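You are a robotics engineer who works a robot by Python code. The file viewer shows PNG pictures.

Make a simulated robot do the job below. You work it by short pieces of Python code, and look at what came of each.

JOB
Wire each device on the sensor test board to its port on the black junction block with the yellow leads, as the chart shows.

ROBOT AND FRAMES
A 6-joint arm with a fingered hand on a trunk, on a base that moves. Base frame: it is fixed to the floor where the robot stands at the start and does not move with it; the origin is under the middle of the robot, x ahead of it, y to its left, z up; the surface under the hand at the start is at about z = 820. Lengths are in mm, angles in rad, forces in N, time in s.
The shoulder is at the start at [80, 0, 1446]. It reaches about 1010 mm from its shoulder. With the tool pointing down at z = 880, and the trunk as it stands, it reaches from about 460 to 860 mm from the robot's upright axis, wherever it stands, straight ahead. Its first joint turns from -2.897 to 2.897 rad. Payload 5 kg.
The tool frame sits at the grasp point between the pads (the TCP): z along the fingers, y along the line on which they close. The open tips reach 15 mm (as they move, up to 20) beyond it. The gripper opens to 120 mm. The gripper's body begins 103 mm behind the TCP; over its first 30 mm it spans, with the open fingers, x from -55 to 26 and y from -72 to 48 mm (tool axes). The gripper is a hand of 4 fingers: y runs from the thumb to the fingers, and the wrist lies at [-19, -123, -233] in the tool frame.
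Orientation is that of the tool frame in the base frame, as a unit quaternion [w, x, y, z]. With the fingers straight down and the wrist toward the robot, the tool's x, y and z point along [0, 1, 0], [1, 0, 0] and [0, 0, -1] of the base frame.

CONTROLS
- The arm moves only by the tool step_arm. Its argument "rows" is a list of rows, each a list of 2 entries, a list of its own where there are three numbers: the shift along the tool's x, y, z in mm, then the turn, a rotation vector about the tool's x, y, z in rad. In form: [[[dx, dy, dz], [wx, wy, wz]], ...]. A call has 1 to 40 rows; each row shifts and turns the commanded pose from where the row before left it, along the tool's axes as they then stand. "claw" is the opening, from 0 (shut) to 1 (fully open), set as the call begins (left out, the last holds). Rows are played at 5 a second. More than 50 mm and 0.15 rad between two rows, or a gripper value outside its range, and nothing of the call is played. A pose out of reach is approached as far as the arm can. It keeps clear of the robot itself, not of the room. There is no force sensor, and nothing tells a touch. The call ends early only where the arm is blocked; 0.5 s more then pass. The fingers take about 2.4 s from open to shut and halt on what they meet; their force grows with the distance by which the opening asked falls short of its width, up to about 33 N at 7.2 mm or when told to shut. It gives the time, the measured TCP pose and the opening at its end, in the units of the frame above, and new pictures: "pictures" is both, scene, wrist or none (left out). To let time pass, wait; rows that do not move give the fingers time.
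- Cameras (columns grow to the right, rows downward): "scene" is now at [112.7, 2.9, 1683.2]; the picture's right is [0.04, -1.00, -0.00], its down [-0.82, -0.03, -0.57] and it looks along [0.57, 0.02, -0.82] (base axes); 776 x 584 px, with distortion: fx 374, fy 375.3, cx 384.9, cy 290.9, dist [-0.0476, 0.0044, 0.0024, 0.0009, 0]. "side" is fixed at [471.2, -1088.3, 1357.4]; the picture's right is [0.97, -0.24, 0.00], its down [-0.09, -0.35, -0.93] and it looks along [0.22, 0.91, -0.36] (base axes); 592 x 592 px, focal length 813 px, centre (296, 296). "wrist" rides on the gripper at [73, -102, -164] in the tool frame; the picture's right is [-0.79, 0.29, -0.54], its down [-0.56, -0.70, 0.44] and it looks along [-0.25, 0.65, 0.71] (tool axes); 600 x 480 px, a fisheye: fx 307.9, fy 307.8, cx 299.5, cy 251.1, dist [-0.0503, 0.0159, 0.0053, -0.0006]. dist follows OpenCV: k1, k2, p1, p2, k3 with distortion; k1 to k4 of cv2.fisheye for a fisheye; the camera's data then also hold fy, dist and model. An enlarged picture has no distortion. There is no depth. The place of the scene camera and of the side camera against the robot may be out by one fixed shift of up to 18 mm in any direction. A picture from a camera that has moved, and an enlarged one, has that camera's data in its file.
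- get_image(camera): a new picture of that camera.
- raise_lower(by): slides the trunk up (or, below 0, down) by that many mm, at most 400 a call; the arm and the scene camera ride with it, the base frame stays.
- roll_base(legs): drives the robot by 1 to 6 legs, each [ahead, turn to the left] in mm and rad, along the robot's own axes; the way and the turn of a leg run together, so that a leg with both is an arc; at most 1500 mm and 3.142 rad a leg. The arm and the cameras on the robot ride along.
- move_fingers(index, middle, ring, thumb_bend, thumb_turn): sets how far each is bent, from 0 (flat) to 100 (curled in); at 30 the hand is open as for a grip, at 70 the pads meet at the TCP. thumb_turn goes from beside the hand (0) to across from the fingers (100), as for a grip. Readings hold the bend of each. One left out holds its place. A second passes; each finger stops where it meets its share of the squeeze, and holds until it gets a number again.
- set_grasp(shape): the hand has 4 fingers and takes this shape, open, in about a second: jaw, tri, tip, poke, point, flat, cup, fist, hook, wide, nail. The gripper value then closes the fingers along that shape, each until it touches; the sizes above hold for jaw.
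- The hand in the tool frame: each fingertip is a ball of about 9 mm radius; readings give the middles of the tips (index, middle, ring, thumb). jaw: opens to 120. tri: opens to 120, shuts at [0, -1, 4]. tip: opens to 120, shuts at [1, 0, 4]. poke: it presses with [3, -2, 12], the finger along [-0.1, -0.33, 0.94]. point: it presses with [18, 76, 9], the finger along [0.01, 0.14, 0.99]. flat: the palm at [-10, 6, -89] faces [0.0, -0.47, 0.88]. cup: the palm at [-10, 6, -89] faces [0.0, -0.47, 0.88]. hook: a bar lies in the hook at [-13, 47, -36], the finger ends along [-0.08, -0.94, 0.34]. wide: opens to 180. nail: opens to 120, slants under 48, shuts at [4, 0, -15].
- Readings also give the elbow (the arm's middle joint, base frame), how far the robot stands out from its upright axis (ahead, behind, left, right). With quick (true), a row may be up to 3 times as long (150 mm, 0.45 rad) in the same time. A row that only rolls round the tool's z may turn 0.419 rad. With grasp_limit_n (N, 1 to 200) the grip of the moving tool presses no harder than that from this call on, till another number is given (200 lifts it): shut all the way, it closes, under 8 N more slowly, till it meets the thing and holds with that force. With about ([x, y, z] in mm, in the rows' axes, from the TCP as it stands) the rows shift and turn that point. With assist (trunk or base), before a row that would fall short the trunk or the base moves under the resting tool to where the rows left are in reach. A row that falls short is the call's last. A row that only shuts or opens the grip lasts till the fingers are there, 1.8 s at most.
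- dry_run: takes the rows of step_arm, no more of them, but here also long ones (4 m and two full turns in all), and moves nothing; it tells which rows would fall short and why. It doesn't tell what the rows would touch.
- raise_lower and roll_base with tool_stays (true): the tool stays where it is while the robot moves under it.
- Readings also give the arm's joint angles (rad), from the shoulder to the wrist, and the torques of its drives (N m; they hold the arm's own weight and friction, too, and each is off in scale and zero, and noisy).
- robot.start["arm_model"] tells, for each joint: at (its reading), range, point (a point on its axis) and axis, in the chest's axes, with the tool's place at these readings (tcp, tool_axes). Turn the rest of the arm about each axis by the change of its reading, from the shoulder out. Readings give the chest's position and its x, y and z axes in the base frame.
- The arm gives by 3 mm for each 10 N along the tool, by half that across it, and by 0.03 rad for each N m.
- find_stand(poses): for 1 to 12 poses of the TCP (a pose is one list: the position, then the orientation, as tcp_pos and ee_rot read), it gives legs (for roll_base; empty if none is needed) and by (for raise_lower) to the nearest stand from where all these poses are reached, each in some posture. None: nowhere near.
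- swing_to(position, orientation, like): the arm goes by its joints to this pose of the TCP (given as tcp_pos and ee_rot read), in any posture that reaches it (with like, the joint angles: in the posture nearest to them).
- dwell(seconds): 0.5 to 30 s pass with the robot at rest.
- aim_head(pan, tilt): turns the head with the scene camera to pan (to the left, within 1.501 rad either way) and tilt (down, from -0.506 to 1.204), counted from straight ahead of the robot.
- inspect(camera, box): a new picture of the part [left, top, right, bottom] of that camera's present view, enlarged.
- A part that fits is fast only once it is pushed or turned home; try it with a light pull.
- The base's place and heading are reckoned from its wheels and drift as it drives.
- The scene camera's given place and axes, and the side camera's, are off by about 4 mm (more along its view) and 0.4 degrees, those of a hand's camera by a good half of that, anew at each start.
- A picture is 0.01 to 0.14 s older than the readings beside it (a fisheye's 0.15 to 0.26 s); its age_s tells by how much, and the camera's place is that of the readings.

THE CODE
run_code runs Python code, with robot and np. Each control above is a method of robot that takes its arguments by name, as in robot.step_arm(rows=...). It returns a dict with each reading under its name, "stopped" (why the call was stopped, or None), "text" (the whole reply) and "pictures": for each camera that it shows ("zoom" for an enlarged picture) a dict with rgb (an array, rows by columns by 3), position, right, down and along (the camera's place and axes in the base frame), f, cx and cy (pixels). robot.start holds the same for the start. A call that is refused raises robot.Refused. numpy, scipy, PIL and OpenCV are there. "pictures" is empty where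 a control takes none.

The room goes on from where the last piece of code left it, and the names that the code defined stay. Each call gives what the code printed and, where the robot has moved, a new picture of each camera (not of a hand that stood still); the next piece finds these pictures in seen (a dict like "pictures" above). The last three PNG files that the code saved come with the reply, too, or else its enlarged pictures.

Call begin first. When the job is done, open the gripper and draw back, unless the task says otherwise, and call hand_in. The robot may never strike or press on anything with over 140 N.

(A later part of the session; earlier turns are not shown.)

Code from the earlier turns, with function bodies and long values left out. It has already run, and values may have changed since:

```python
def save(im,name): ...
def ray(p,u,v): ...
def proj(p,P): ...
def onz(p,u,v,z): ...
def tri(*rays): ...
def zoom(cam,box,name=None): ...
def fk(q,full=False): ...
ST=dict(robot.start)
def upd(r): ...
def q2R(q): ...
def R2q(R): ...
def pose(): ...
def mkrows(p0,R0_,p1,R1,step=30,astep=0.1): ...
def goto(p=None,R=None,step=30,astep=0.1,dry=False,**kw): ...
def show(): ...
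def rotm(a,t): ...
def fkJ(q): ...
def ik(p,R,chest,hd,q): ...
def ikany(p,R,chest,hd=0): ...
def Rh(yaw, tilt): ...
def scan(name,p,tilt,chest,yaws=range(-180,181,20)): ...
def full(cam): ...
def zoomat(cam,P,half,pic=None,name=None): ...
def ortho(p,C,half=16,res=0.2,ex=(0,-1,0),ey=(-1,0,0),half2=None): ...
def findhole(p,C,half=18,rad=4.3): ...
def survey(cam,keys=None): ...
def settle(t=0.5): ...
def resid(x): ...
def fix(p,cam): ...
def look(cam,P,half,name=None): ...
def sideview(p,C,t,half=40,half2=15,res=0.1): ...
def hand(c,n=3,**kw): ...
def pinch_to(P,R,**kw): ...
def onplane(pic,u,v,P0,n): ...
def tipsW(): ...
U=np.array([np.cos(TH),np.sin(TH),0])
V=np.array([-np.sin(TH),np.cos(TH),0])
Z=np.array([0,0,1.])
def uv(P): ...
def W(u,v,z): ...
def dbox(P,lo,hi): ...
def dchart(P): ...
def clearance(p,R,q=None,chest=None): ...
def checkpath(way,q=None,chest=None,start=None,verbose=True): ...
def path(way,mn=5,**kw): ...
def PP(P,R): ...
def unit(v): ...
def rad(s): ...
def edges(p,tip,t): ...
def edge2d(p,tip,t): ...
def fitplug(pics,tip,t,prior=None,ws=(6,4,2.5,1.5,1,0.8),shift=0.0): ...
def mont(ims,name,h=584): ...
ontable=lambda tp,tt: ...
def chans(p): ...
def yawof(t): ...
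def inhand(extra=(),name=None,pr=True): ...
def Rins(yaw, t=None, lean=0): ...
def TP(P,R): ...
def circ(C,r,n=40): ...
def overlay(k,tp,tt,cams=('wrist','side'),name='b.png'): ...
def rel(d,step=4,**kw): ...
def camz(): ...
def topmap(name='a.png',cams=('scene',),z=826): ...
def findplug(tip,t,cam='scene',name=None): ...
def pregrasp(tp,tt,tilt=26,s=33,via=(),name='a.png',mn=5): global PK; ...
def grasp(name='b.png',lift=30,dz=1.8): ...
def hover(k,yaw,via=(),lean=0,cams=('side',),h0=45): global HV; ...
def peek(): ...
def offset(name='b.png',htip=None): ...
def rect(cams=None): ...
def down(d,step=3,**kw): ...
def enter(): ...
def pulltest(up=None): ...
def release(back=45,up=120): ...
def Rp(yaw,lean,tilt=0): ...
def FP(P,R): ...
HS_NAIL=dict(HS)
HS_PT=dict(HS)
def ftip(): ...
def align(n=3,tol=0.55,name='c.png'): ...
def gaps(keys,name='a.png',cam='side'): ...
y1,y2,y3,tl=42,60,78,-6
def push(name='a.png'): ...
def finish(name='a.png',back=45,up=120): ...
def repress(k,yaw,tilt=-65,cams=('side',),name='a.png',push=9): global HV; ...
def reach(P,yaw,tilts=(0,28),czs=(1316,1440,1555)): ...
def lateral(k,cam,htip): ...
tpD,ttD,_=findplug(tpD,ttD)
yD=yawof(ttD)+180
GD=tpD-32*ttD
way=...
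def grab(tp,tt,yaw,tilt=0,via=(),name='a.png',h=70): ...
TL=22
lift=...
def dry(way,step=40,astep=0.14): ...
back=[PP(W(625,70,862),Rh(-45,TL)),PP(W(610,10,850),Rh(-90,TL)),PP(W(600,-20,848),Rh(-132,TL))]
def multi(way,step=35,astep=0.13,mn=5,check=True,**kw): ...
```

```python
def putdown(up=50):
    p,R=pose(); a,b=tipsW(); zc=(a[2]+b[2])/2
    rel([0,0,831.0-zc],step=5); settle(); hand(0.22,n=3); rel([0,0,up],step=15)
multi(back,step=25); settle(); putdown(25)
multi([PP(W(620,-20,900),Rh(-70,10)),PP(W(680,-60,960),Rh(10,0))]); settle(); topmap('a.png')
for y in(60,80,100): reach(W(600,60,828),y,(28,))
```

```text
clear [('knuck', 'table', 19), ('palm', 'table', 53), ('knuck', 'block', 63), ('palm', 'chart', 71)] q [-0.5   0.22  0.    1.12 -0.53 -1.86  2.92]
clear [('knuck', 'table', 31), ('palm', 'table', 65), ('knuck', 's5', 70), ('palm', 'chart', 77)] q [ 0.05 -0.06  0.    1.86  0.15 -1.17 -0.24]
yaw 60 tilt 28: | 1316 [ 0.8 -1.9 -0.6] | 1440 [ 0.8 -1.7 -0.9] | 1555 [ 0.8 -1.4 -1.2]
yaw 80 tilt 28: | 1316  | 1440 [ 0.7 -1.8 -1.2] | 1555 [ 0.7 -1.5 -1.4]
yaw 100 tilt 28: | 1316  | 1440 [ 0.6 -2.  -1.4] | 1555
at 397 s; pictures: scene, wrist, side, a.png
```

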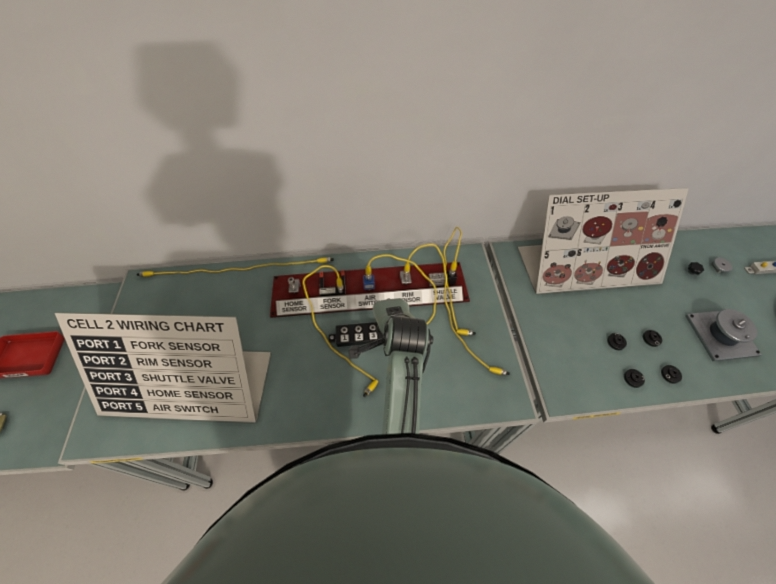

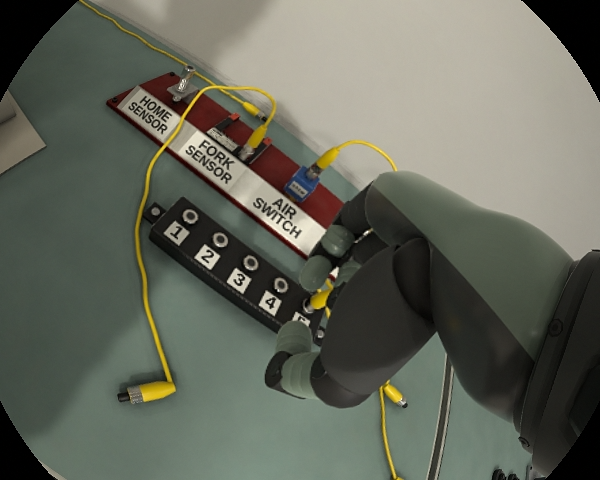

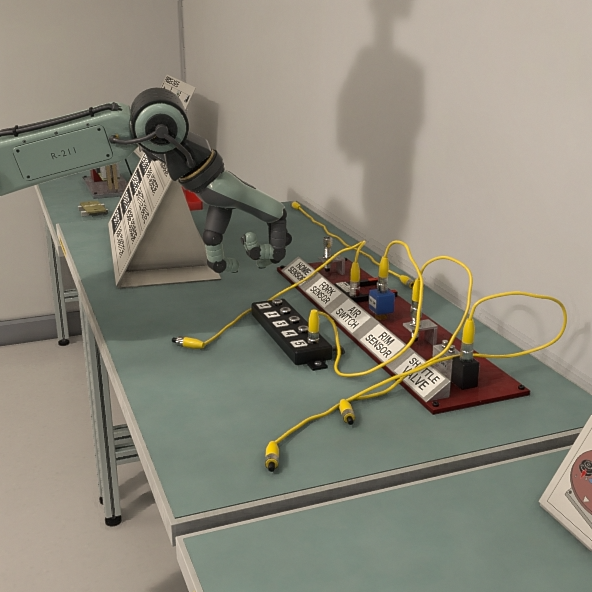

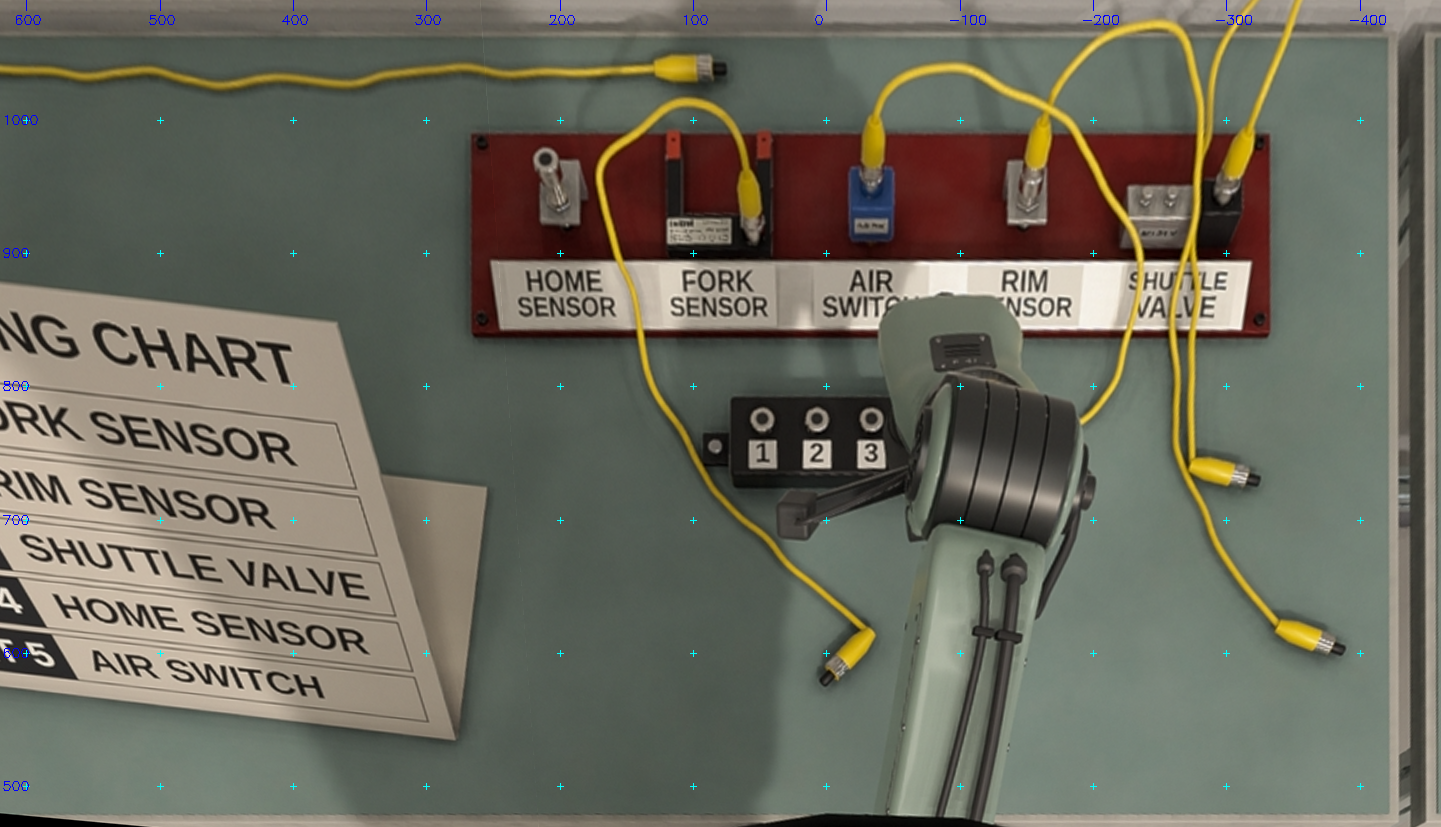

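```python
multi([PP(W(780,60,1230),Rp(30,20))]); upd(robot.raise_lower(by=-235))
upd(robot.set_grasp(shape='point')); HS=HS_PT; show()
for y1,ln in[(42,0),(42,5),(38,5),(42,8)]:
    R1=Rp(y1,ln,-5); print(y1,ln,end=' ')
    checkpath([FP(W(930,280,1010),R1),FP(W(1047,345,900),R1),FP(W(1047,345,828),R1),FP(W(920,338,828),Rp(60,0,-6)),FP(W(830,312,828),Rp(78,0,-6))])
```

```text
clear [('knuck', 's5', 91), ('knuck', 's3', 123), ('knuck', 's4', 124), ('knuck', 'block', 126)] q [-0.11  0.28  0.    2.13  0.35 -1.47 -0.28]
t 404.4 tcp [773.3 155.5 980.3] z [ 0.29  0.17 -0.94] y [0.82 0.47 0.34] open 0.0 bend [25.0, 99.0, 97.0, 99.0, 62.0] 
 q [-0.101, 0.279, 0.0, 2.126, 0.349, -1.466, -0.278] tips [[17.8, 79.5, -2.9], [-13.6, -9.1, -66.3], [-32.1, -13.7, -68.1], [22.8, 39.5, -31.9]] 
 base [131.2, 1.8, -0.004] chest [130.6, -0.8, 1313.5] elbow [358.0, 16.2, 932.9]
42 0 IK FAIL toward [952.85 407.52 829.43] 0.3333333333333333 [-0.47  1.17  0.    0.35  0.12 -0.88 -0.34]
42 5 IK FAIL toward [953.46 407.3  822.89] 1.0 [-0.46  1.1   0.    0.3   0.19 -0.68 -0.41]
38 5 IK FAIL toward [949.06 410.45 822.89] 1.0 [-0.48  1.03  0.    0.45  0.09 -0.75 -0.26]
42 8 IK FAIL toward [954.02 407.35 818.99] 1.0 [-0.45  1.    0.    0.47  0.21 -0.71 -0.42]
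at 404 s; pictures: scene, wrist, side
```

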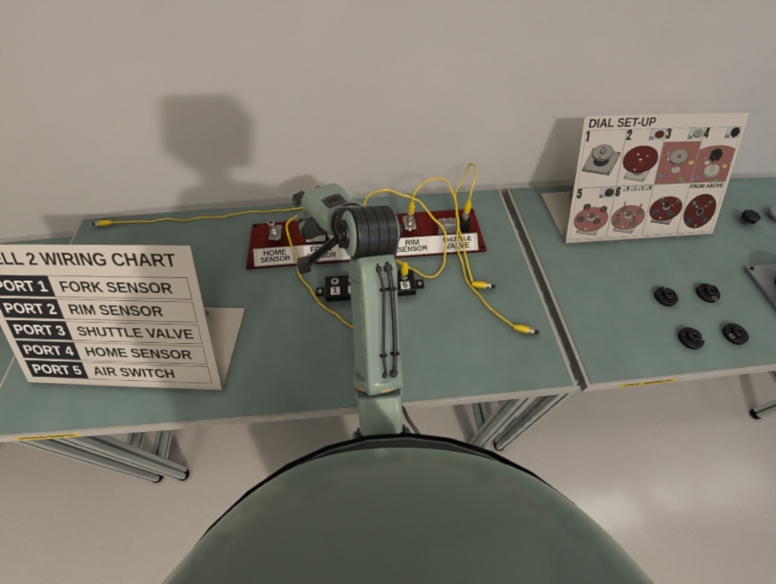

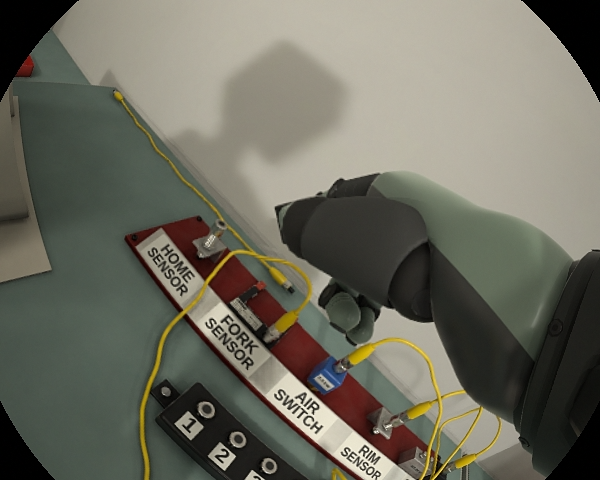

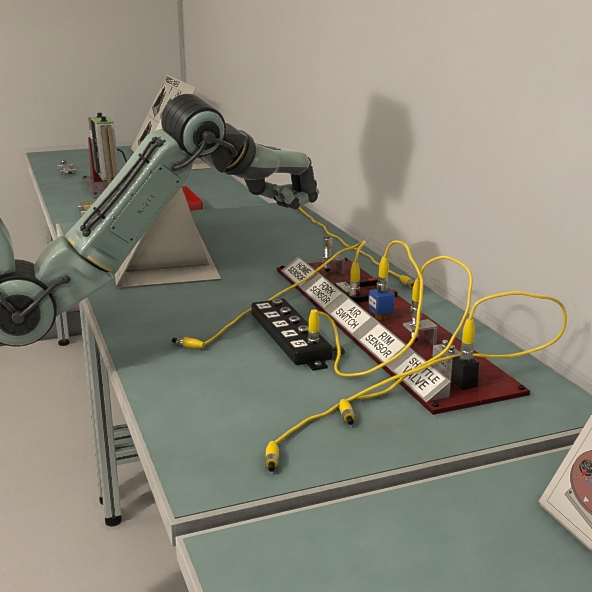

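```python
settle(1.0); print(ST['bend'],ST['fingertips'])
if ST['bend'][4]<80:
    upd(robot.set_grasp(shape='jaw')); settle(); upd(robot.set_grasp(shape='point')); settle(); print(ST['bend'],ST['fingertips'])
for cz,y1,ln,v in[(1260,38,5,340),(1260,38,8,340),(1240,42,8,340),(1260,32,8,340),(1240,38,8,335)]:
    R1=Rp(y1,ln,-4); print(cz,y1,ln,end=' ')
    checkpath([FP(W(930,280,1000),R1),FP(W(1047,v,900),R1),FP(W(1047,v,828),R1),FP(W(920,338,828),Rp(60,0,-6)),FP(W(830,312,828),Rp(78,0,-6))],chest=(131,0,cz))
```

```text
[28.0, 100.0, 100.0, 99.0, 87.0] [[17.2, 74.4, 0.1], [-12.9, -7.8, -67.8], [-32.1, -11.5, -73.4], [21.6, 36.1, -32.3]]
1260 38 5 clear [('knuck', 'wedge', 7), ('knuck', 'table', 19), ('knuck', 'board', 21), ('palm', 'wedge', 22)] q [-0.38  0.61  0.    1.42  0.47 -1.56 -0.91]
1260 38 8 clear [('knuck', 'wedge', 7), ('knuck', 'table', 19), ('palm', 'wedge', 19), ('knuck', 'board', 21)] q [-0.38  0.61  0.    1.42  0.47 -1.56 -0.91]
1240 42 8 clear [('knuck', 'wedge', 7), ('palm', 'home', 18), ('knuck', 'table', 19), ('palm', 'wedge', 20)] q [-0.38  0.63  0.    1.44  0.47 -1.6  -0.89]
1260 32 8 clear [('knuck', 'wedge', 7), ('palm', 'wedge', 19), ('knuck', 'table', 19), ('knuck', 'board', 21)] q [-0.38  0.61  0.    1.42  0.47 -1.56 -0.91]
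1240 38 8 clear [('knuck', 'wedge', 7), ('knuck', 'table', 19), ('palm', 'wedge', 19), ('palm', 'home', 20)] q [-0.38  0.63  0.    1.44  0.47 -1.6  -0.89]
at 405 s; pictures: scene, wrist, side
```

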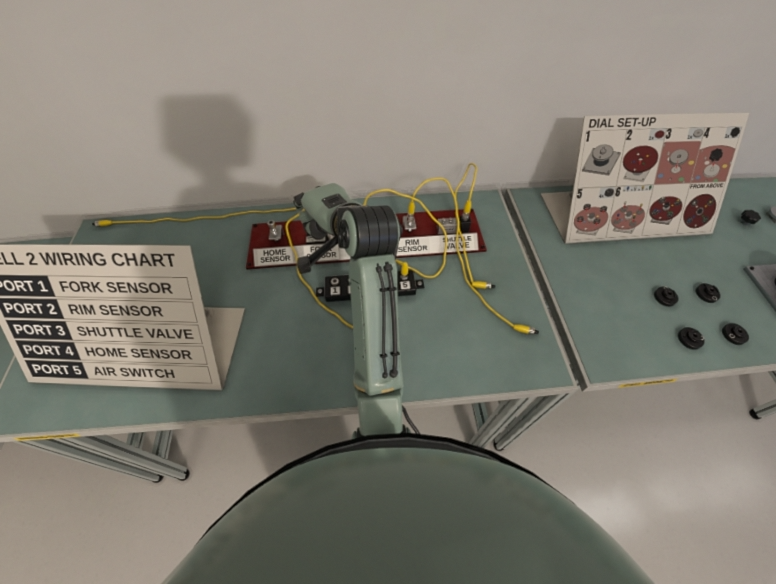

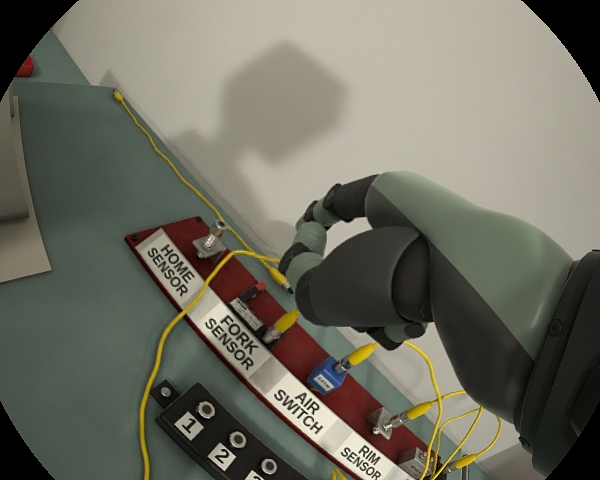

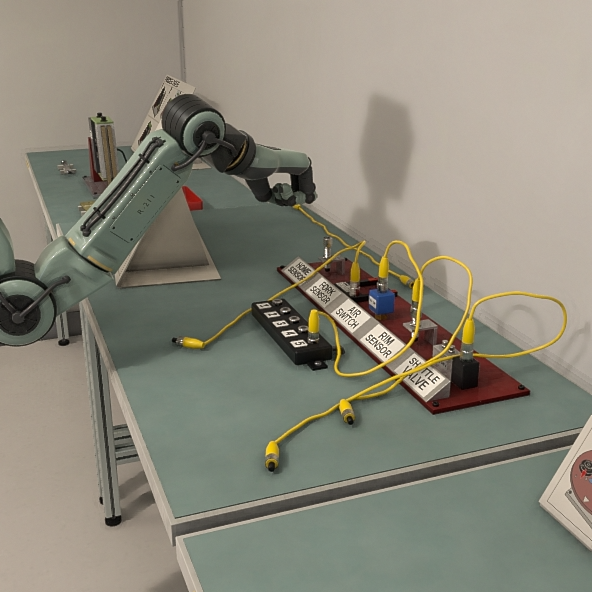

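```python
R1=Rp(38,7,-4); FT=np.array([17.8,74.8,0])
multi([FP(W(930,280,1060),R1)]); upd(robot.raise_lower(by=-53))
way=[FP(W(1040,343,900),R1),FP(W(1044,343,848),R1)]; print(dry(way))
multi(way,step=20); settle(); print(uv(ftip())); show()
z=look('side',W(1044,343,840),45,'a.png'); z=look('wrist',W(1044,343,830),70,'b.png')
```

```text
clear [('fore', 'table', 90), ('cam', 'chart', 93), ('palm', 'chart', 126), ('fore', 'chart', 127)] q [-0.44  0.76  0.    1.64  0.11 -1.63 -0.21]
every row is in reach

clear [('knuck', 'wall', 29), ('palm', 'wall', 36), ('knuck', 'table', 39), ('palm', 'home', 44)] q [-0.47  0.95  0.    0.75  0.11 -0.93 -0.25]
[1044.32  341.94  846.28]
t 412.6 tcp [947.1 408.7 838.3] z [ 0.14  0.02 -0.99] y [0.77 0.62 0.12] open 115.0 bend [28.0, 100.0, 100.0, 99.0, 87.0] 
 q [-0.466, 0.944, 0.0, 0.75, 0.112, -0.93, -0.262] tips [[17.2, 74.4, 0.1], [-12.9, -7.8, -67.8], [-32.1, -11.5, -73.4], [21.6, 36.1, -32.3]] 
 base [131.2, 1.8, -0.004] chest [130.3, 0.2, 1259.1] elbow [527.3, 158.0, 1053.1]
at 413 s; pictures: scene, wrist, side, a.png, b.png
```

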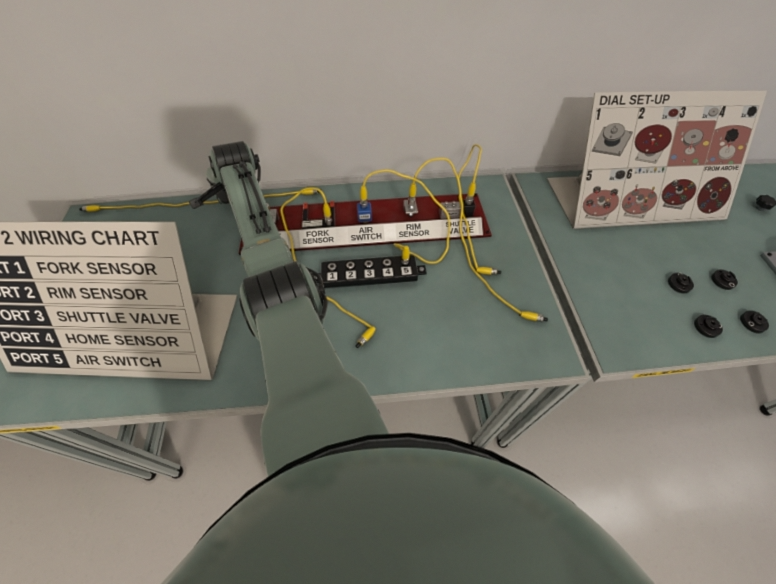

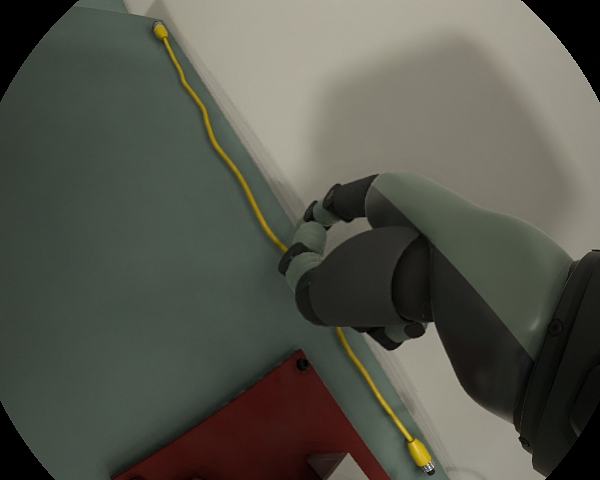

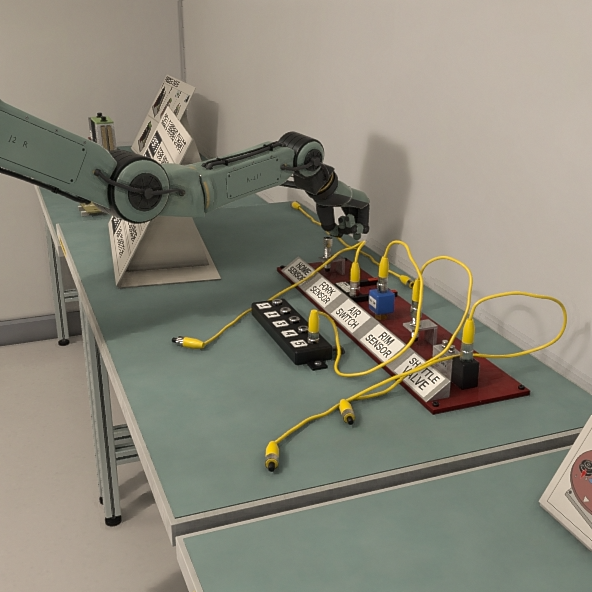

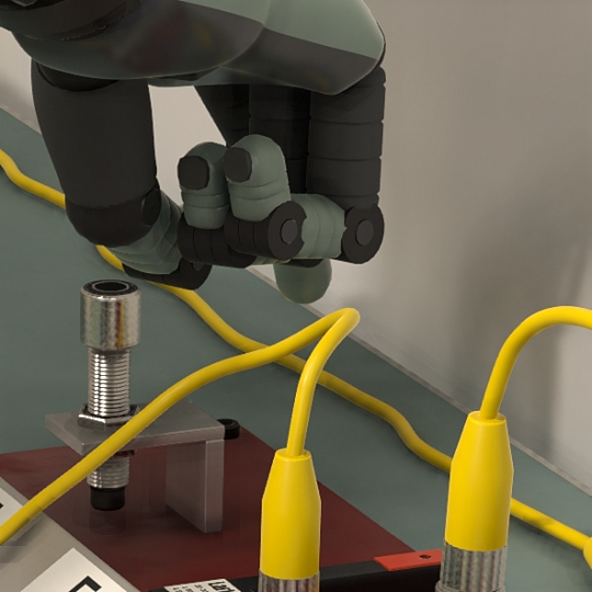

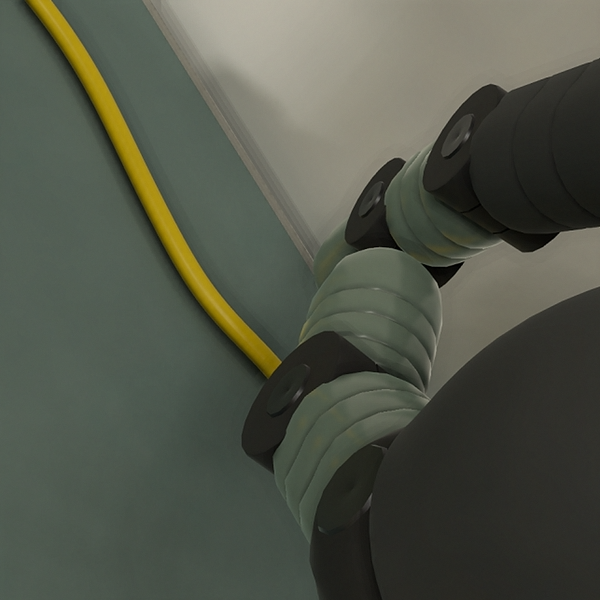

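```python
goto(*FP(W(1047,343,832),R1),step=5); settle(); print(uv(ftip()))
goto(*FP(W(1047,343,827.5),R1),step=3); settle(); print(uv(ftip()),ST['joint torques'])
zf=min(ftip()[2],828)
multi([FP(W(920,338,zf),Rp(60,0,-6)),FP(W(830,312,zf),Rp(78,0,-6))],step=9,astep=0.04,mn=2); settle(); print(uv(ftip()),ST['joint torques'])
```

```text
[1046.78  341.86  830.81]
[1046.9   342.46  828.74] [0.42, 32.72, -0.6, 9.46, 0.51, 1.49, 0.12]
clear [('knuck', 'wedge', 7), ('knuck', 'table', 20), ('palm', 'wedge', 21), ('knuck', 'board', 21)] q [-0.38  0.61  0.    1.42  0.47 -1.56 -0.91]
[831.67 308.66 829.16] [0.05, 24.97, -0.98, 7.34, 1.04, 0.13, 0.1]
at 421 s; pictures: scene, wrist, side
```

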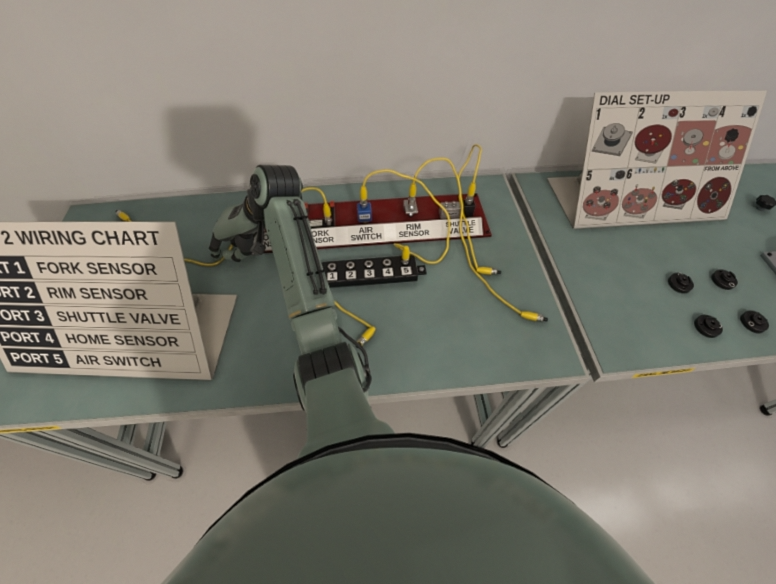

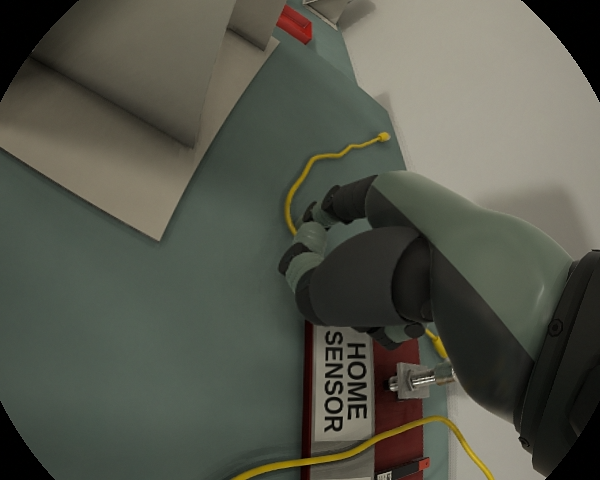

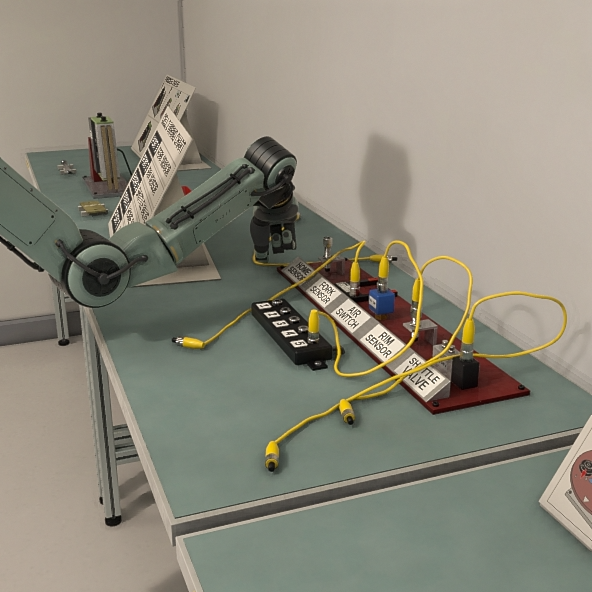

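```python
zf=827.3
way=[FP(W(780,235,zf),Rp(68,0,tl)),FP(W(690,185,zf),Rp(50,0,tl)),FP(W(620,130,zf),Rp(40,0,0))]
print(dry(way)); multi(way,step=10,astep=0.05,mn=2); settle(); print(uv(ftip()),ST['joint torques'])
topmap('a.png')
```

```text
every row is in reach

clear [('knuck', 'wedge', 12), ('knuck', 'table', 19), ('knuck', 'board', 25), ('knuck', 'chart', 35)] q [-0.19 -0.1   0.    2.45  0.3  -1.75 -0.36]
[619.96 128.18 828.54] [0.45, 7.1, -0.71, 6.36, 0.61, 0.66, 0.01]
at 428 s; pictures: scene, wrist, side, a.png
```

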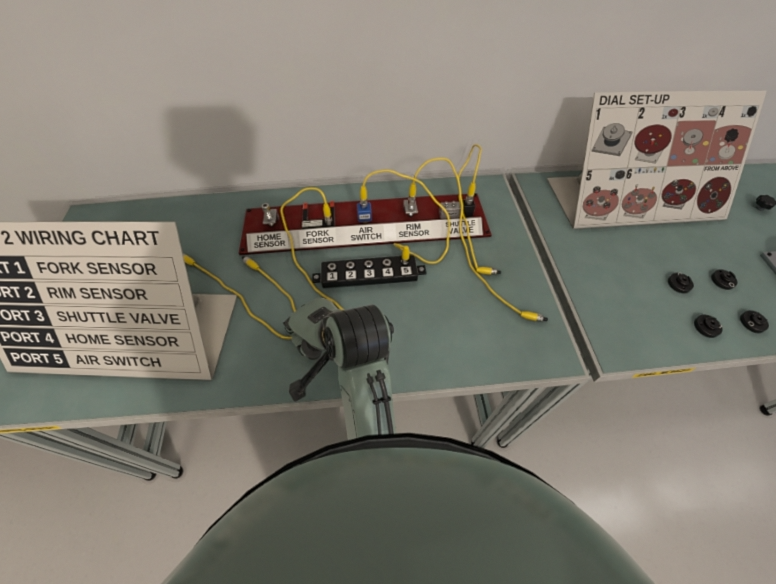

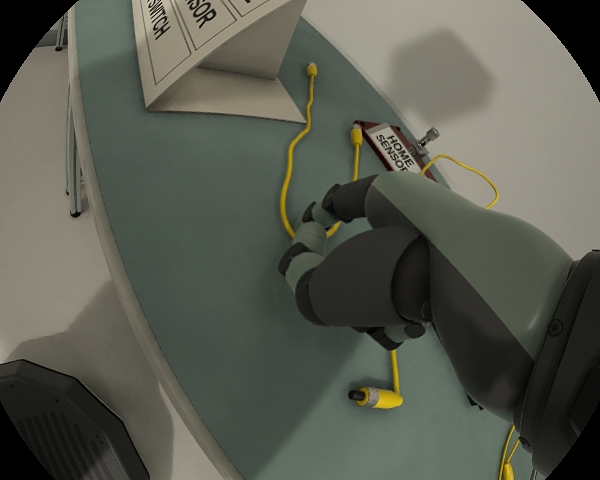

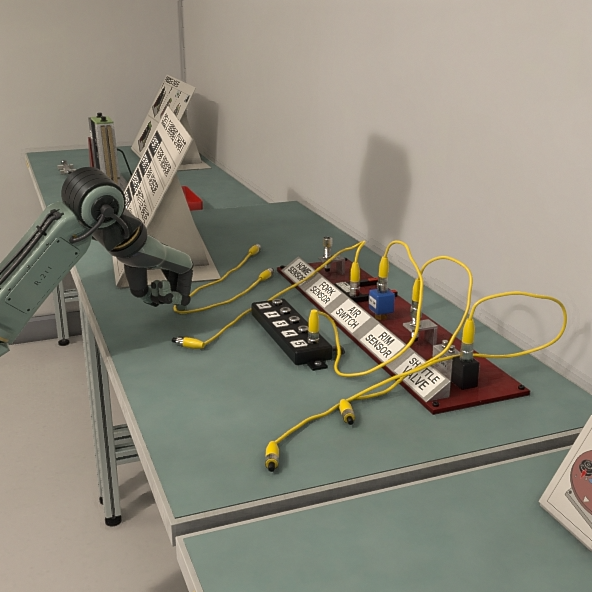

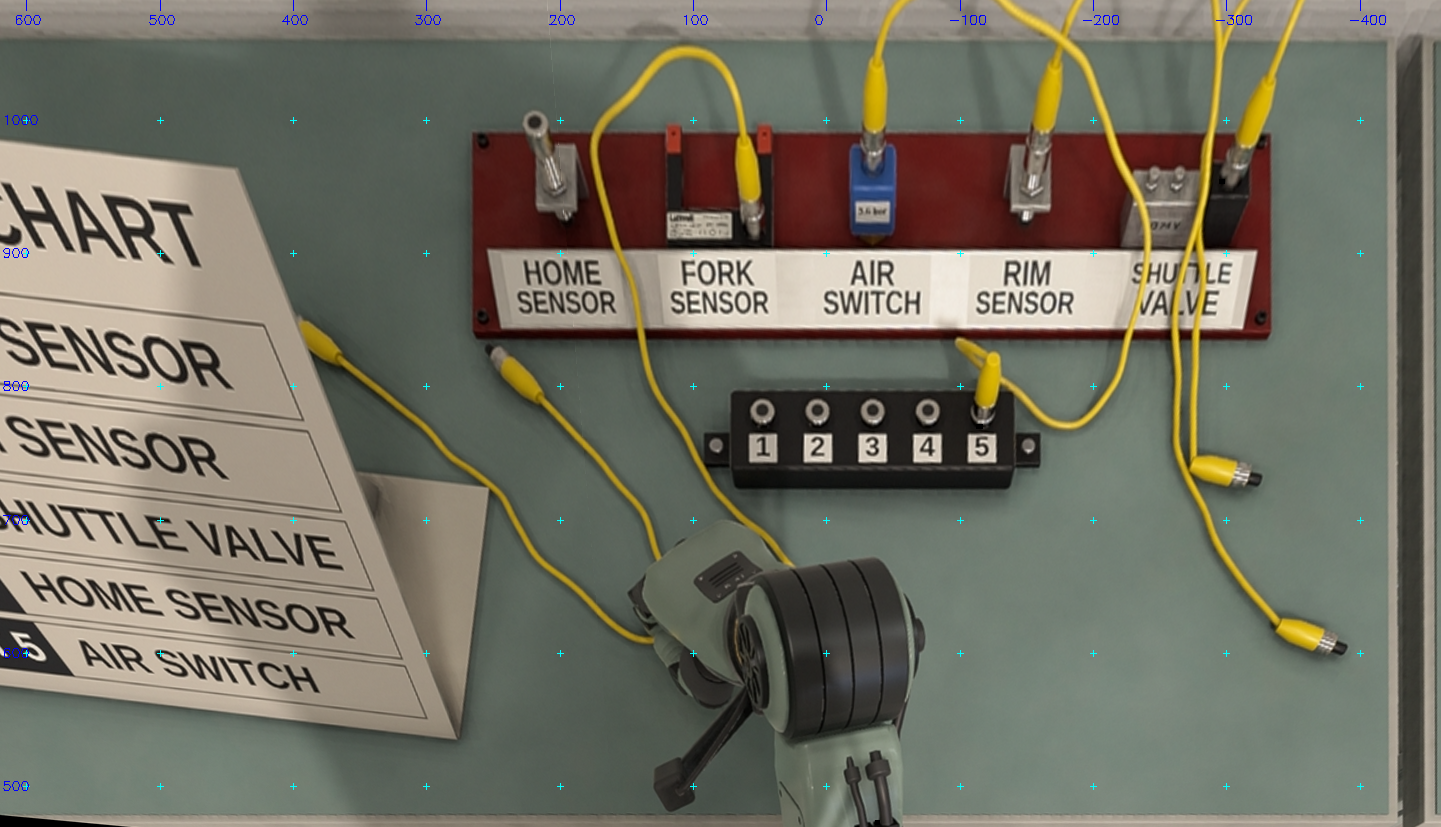

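```python
rel([0,0,6]); upd(robot.raise_lower(by=170,tool_stays=True)); settle(); print(uv(ftip()),ST['chest position'])
zf=827.5
way=[FP(W(620,130,zf),Rp(45,0,0)),FP(W(548,70,zf),Rp(70,0,0)),FP(W(540,-60,zf),Rp(65,0,0)),FP(W(550,-170,zf),Rp(55,0,0))]
checkpath(way); print(dry(way))
```

```text
[620.68 129.77 836.08] [130.1, -0.5, 1428.3]
clear [('knuck', 'table', 20), ('palm', 'table', 52), ('knuck', 'block', 93), ('palm', 'block', 110)] q [ 0.8   0.04  0.    1.76  0.66 -1.86 -1.59]
every row is in reach
at 432 s; pictures: scene, wrist, side
```

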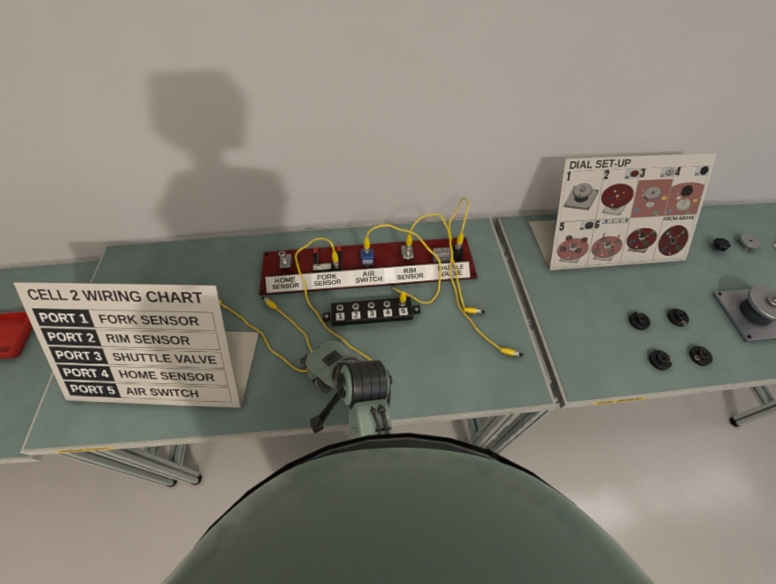

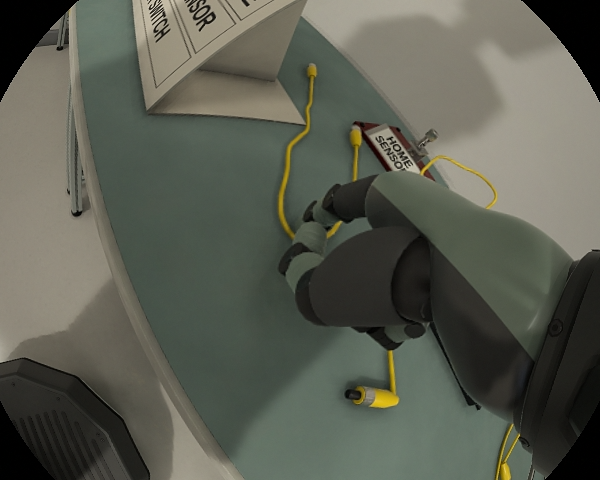

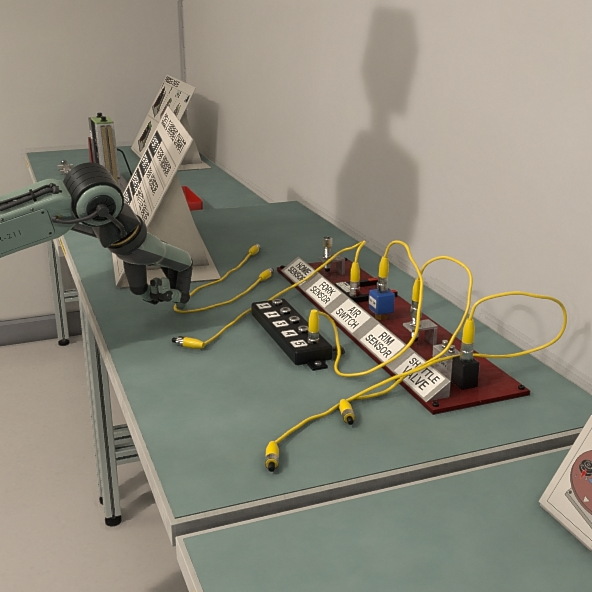

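```python
multi([FP(W(630,142,837),Rp(45,0,0)),FP(W(630,142,zf),Rp(45,0,0))],step=5,mn=0)
multi(way[1:3],step=10,astep=0.05,mn=2); settle(); print(uv(ftip())); topmap('a.png')
```

```text
clear [('knuck', 'table', 20), ('palm', 'table', 52), ('knuck', 'block', 83), ('palm', 'block', 102)] q [-0.19 -0.22  0.    2.02  0.36 -1.26 -0.62]
clear [('knuck', 'table', 19), ('palm', 'table', 52), ('knuck', 'block', 94), ('palm', 'block', 110)] q [ 0.58 -0.09  0.    1.9   0.67 -1.84 -1.54]
[540.99 -61.63 828.6 ]
at 439 s; pictures: scene, wrist, side, a.png
```

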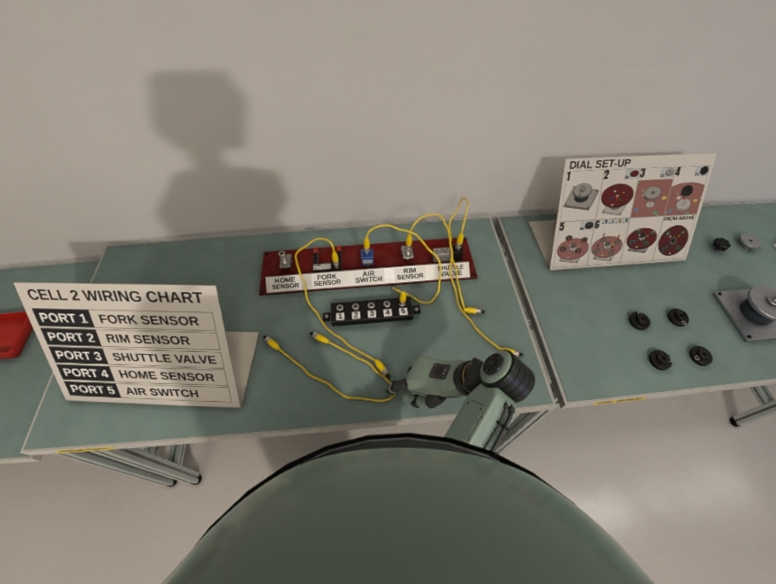

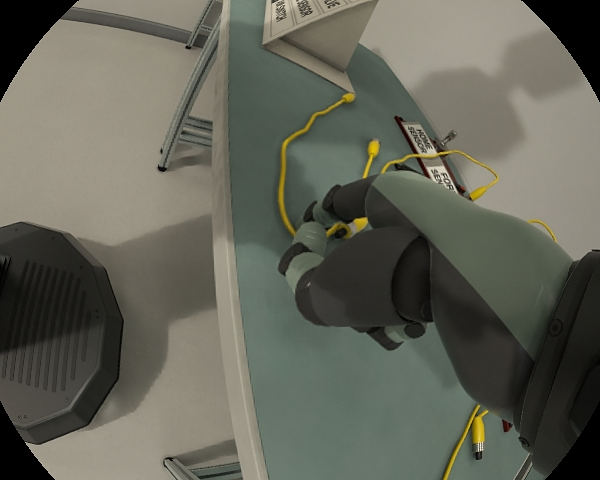

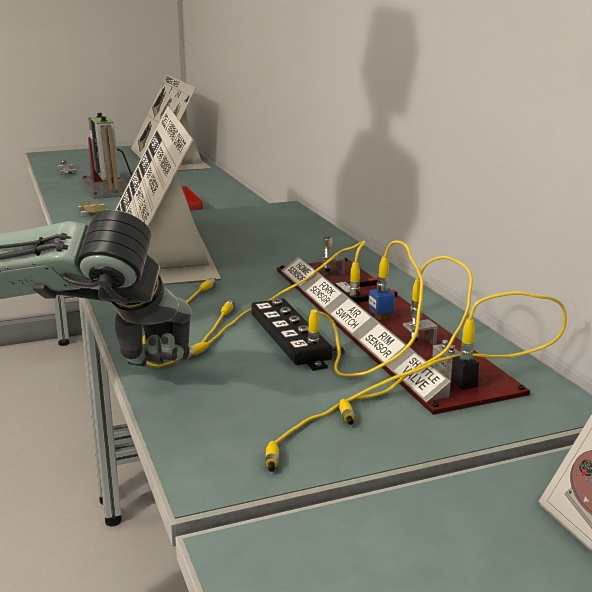

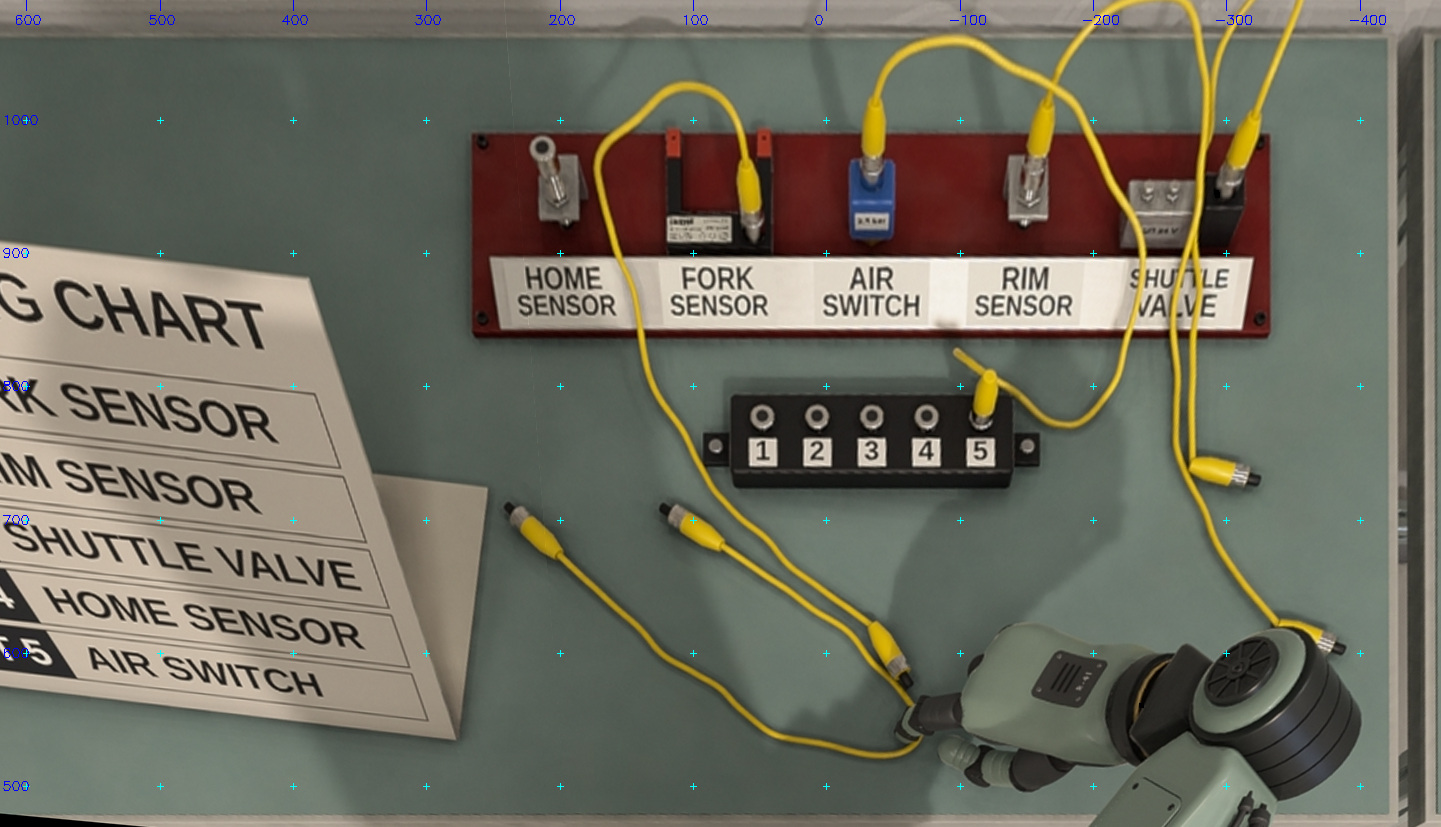

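```python
multi([FP(W(548,-150,zf),Rp(58,0,0))],step=10,astep=0.05,mn=2)
multi([FP(W(550,-142,850),Rp(58,0,0)),FP(W(690,-100,950),Rp(25,5,0))],step=25,mn=2)
upd(robot.set_grasp(shape='nail')); HS=HS_NAIL; settle(); topmap('a.png')
```

```text
clear [('knuck', 'table', 20), ('palm', 'table', 52), ('knuck', 'block', 150), ('palm', 'block', 158)] q [ 0.76  0.02  0.    1.78  0.67 -1.87 -1.6 ]
clear [('knuck', 'table', 42), ('palm', 'table', 75), ('knuck', 's5', 89), ('knuck', 'block', 113)] q [ 0.42 -0.03  0.    2.15  0.53 -1.59 -0.7 ]
at 446 s; pictures: scene, wrist, side, a.png
```

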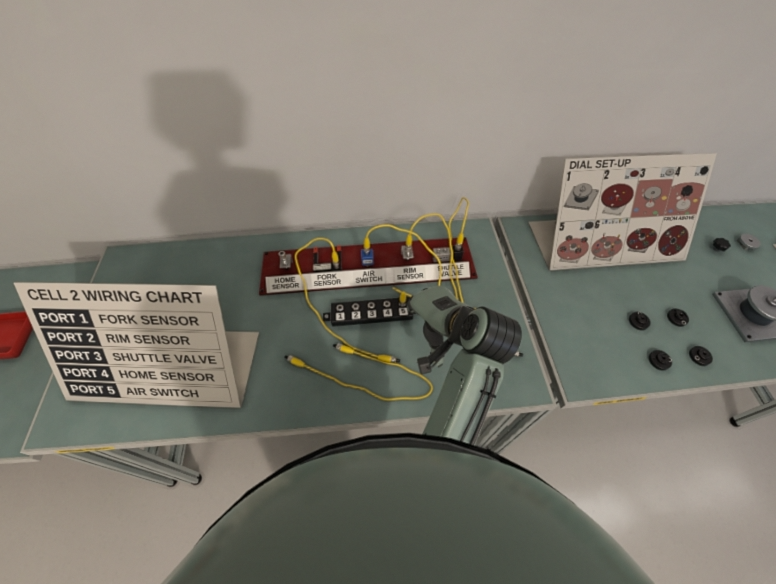

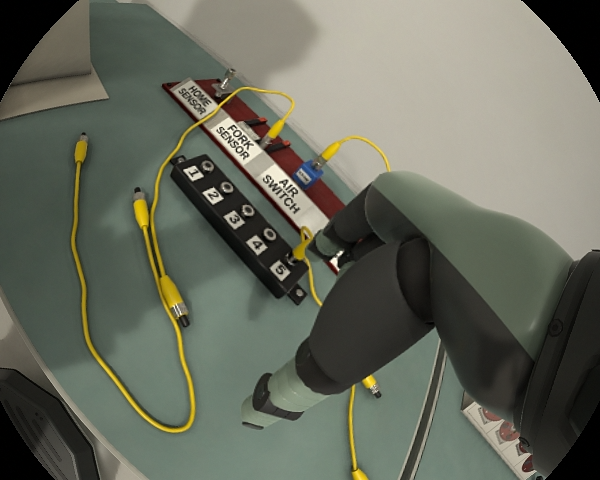

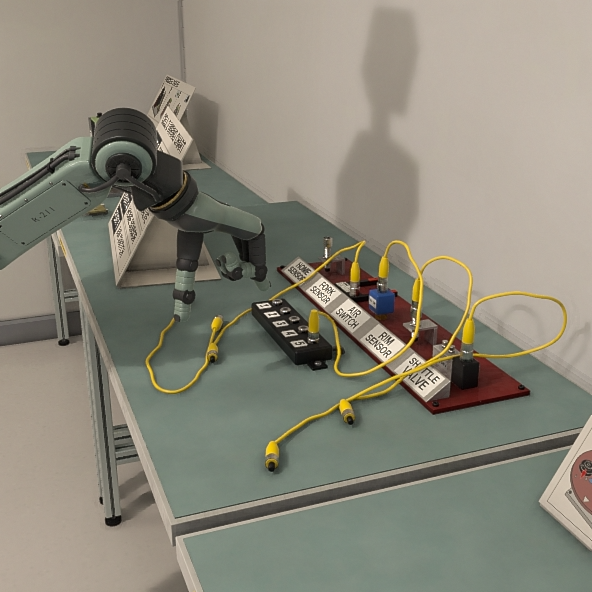

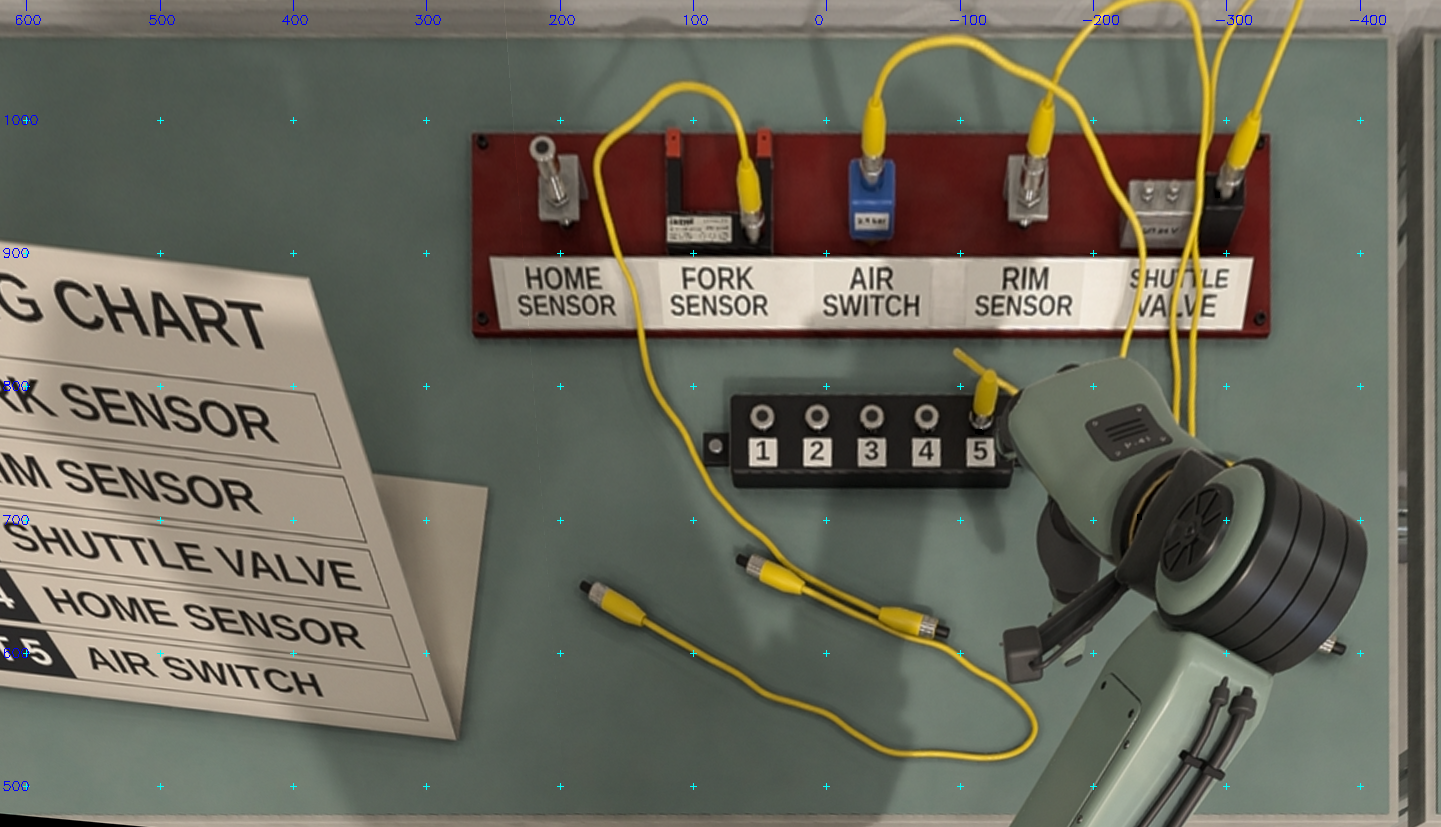

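```python
tp,tt,_=findplug(W(650,183,827.8),0.52*U+0.85*V)
Rg=Rh(yawof(tt),28); G=tp-33*tt; print(dry([PP(G+90*Z,Rg),PP(G+2*Z,Rg)]))
pregrasp(tp,tt,tilt=28); grasp()
```

```text
plug scene tip uv [650.71 183.14 827.8 ] yaw -22.8 [80]
every row is in reach

clear [('knuck', 'table', 11), ('palm', 'table', 47), ('knuck', 'block', 61), ('knuck', 'chart', 80)] q [-0.61 -0.22  0.    1.91 -0.38 -0.99  1.27]
plug wrist tip uv [650.91 184.4  827.8 ] yaw -23.2 [52]
down: tips z 830.9 832.1 [[4.3, 23.0, -15.5], [-12.3, -4.4, -55.9], [-32.2, -7.5, -64.9], [3.1, -22.9, -17.4]] [0.0, 5.94, -0.86, 7.82, -0.43, 0.63, -0.02]
shut: tips z 830.1 830.7 10.1
inhand tip [32.49 -3.53  0.59] tilt xz 26.6 xy -2.6 s 32.1 t [0.36 0.93 0.03] [52] open 10.1
inhand tip [31.57 -5.7   1.84] tilt xz 26.5 xy -6.0 s 31.1 t [0.3  0.95 0.03] [45] open 7.6
at 454 s; pictures: scene, wrist, side, a.png, b.png
```

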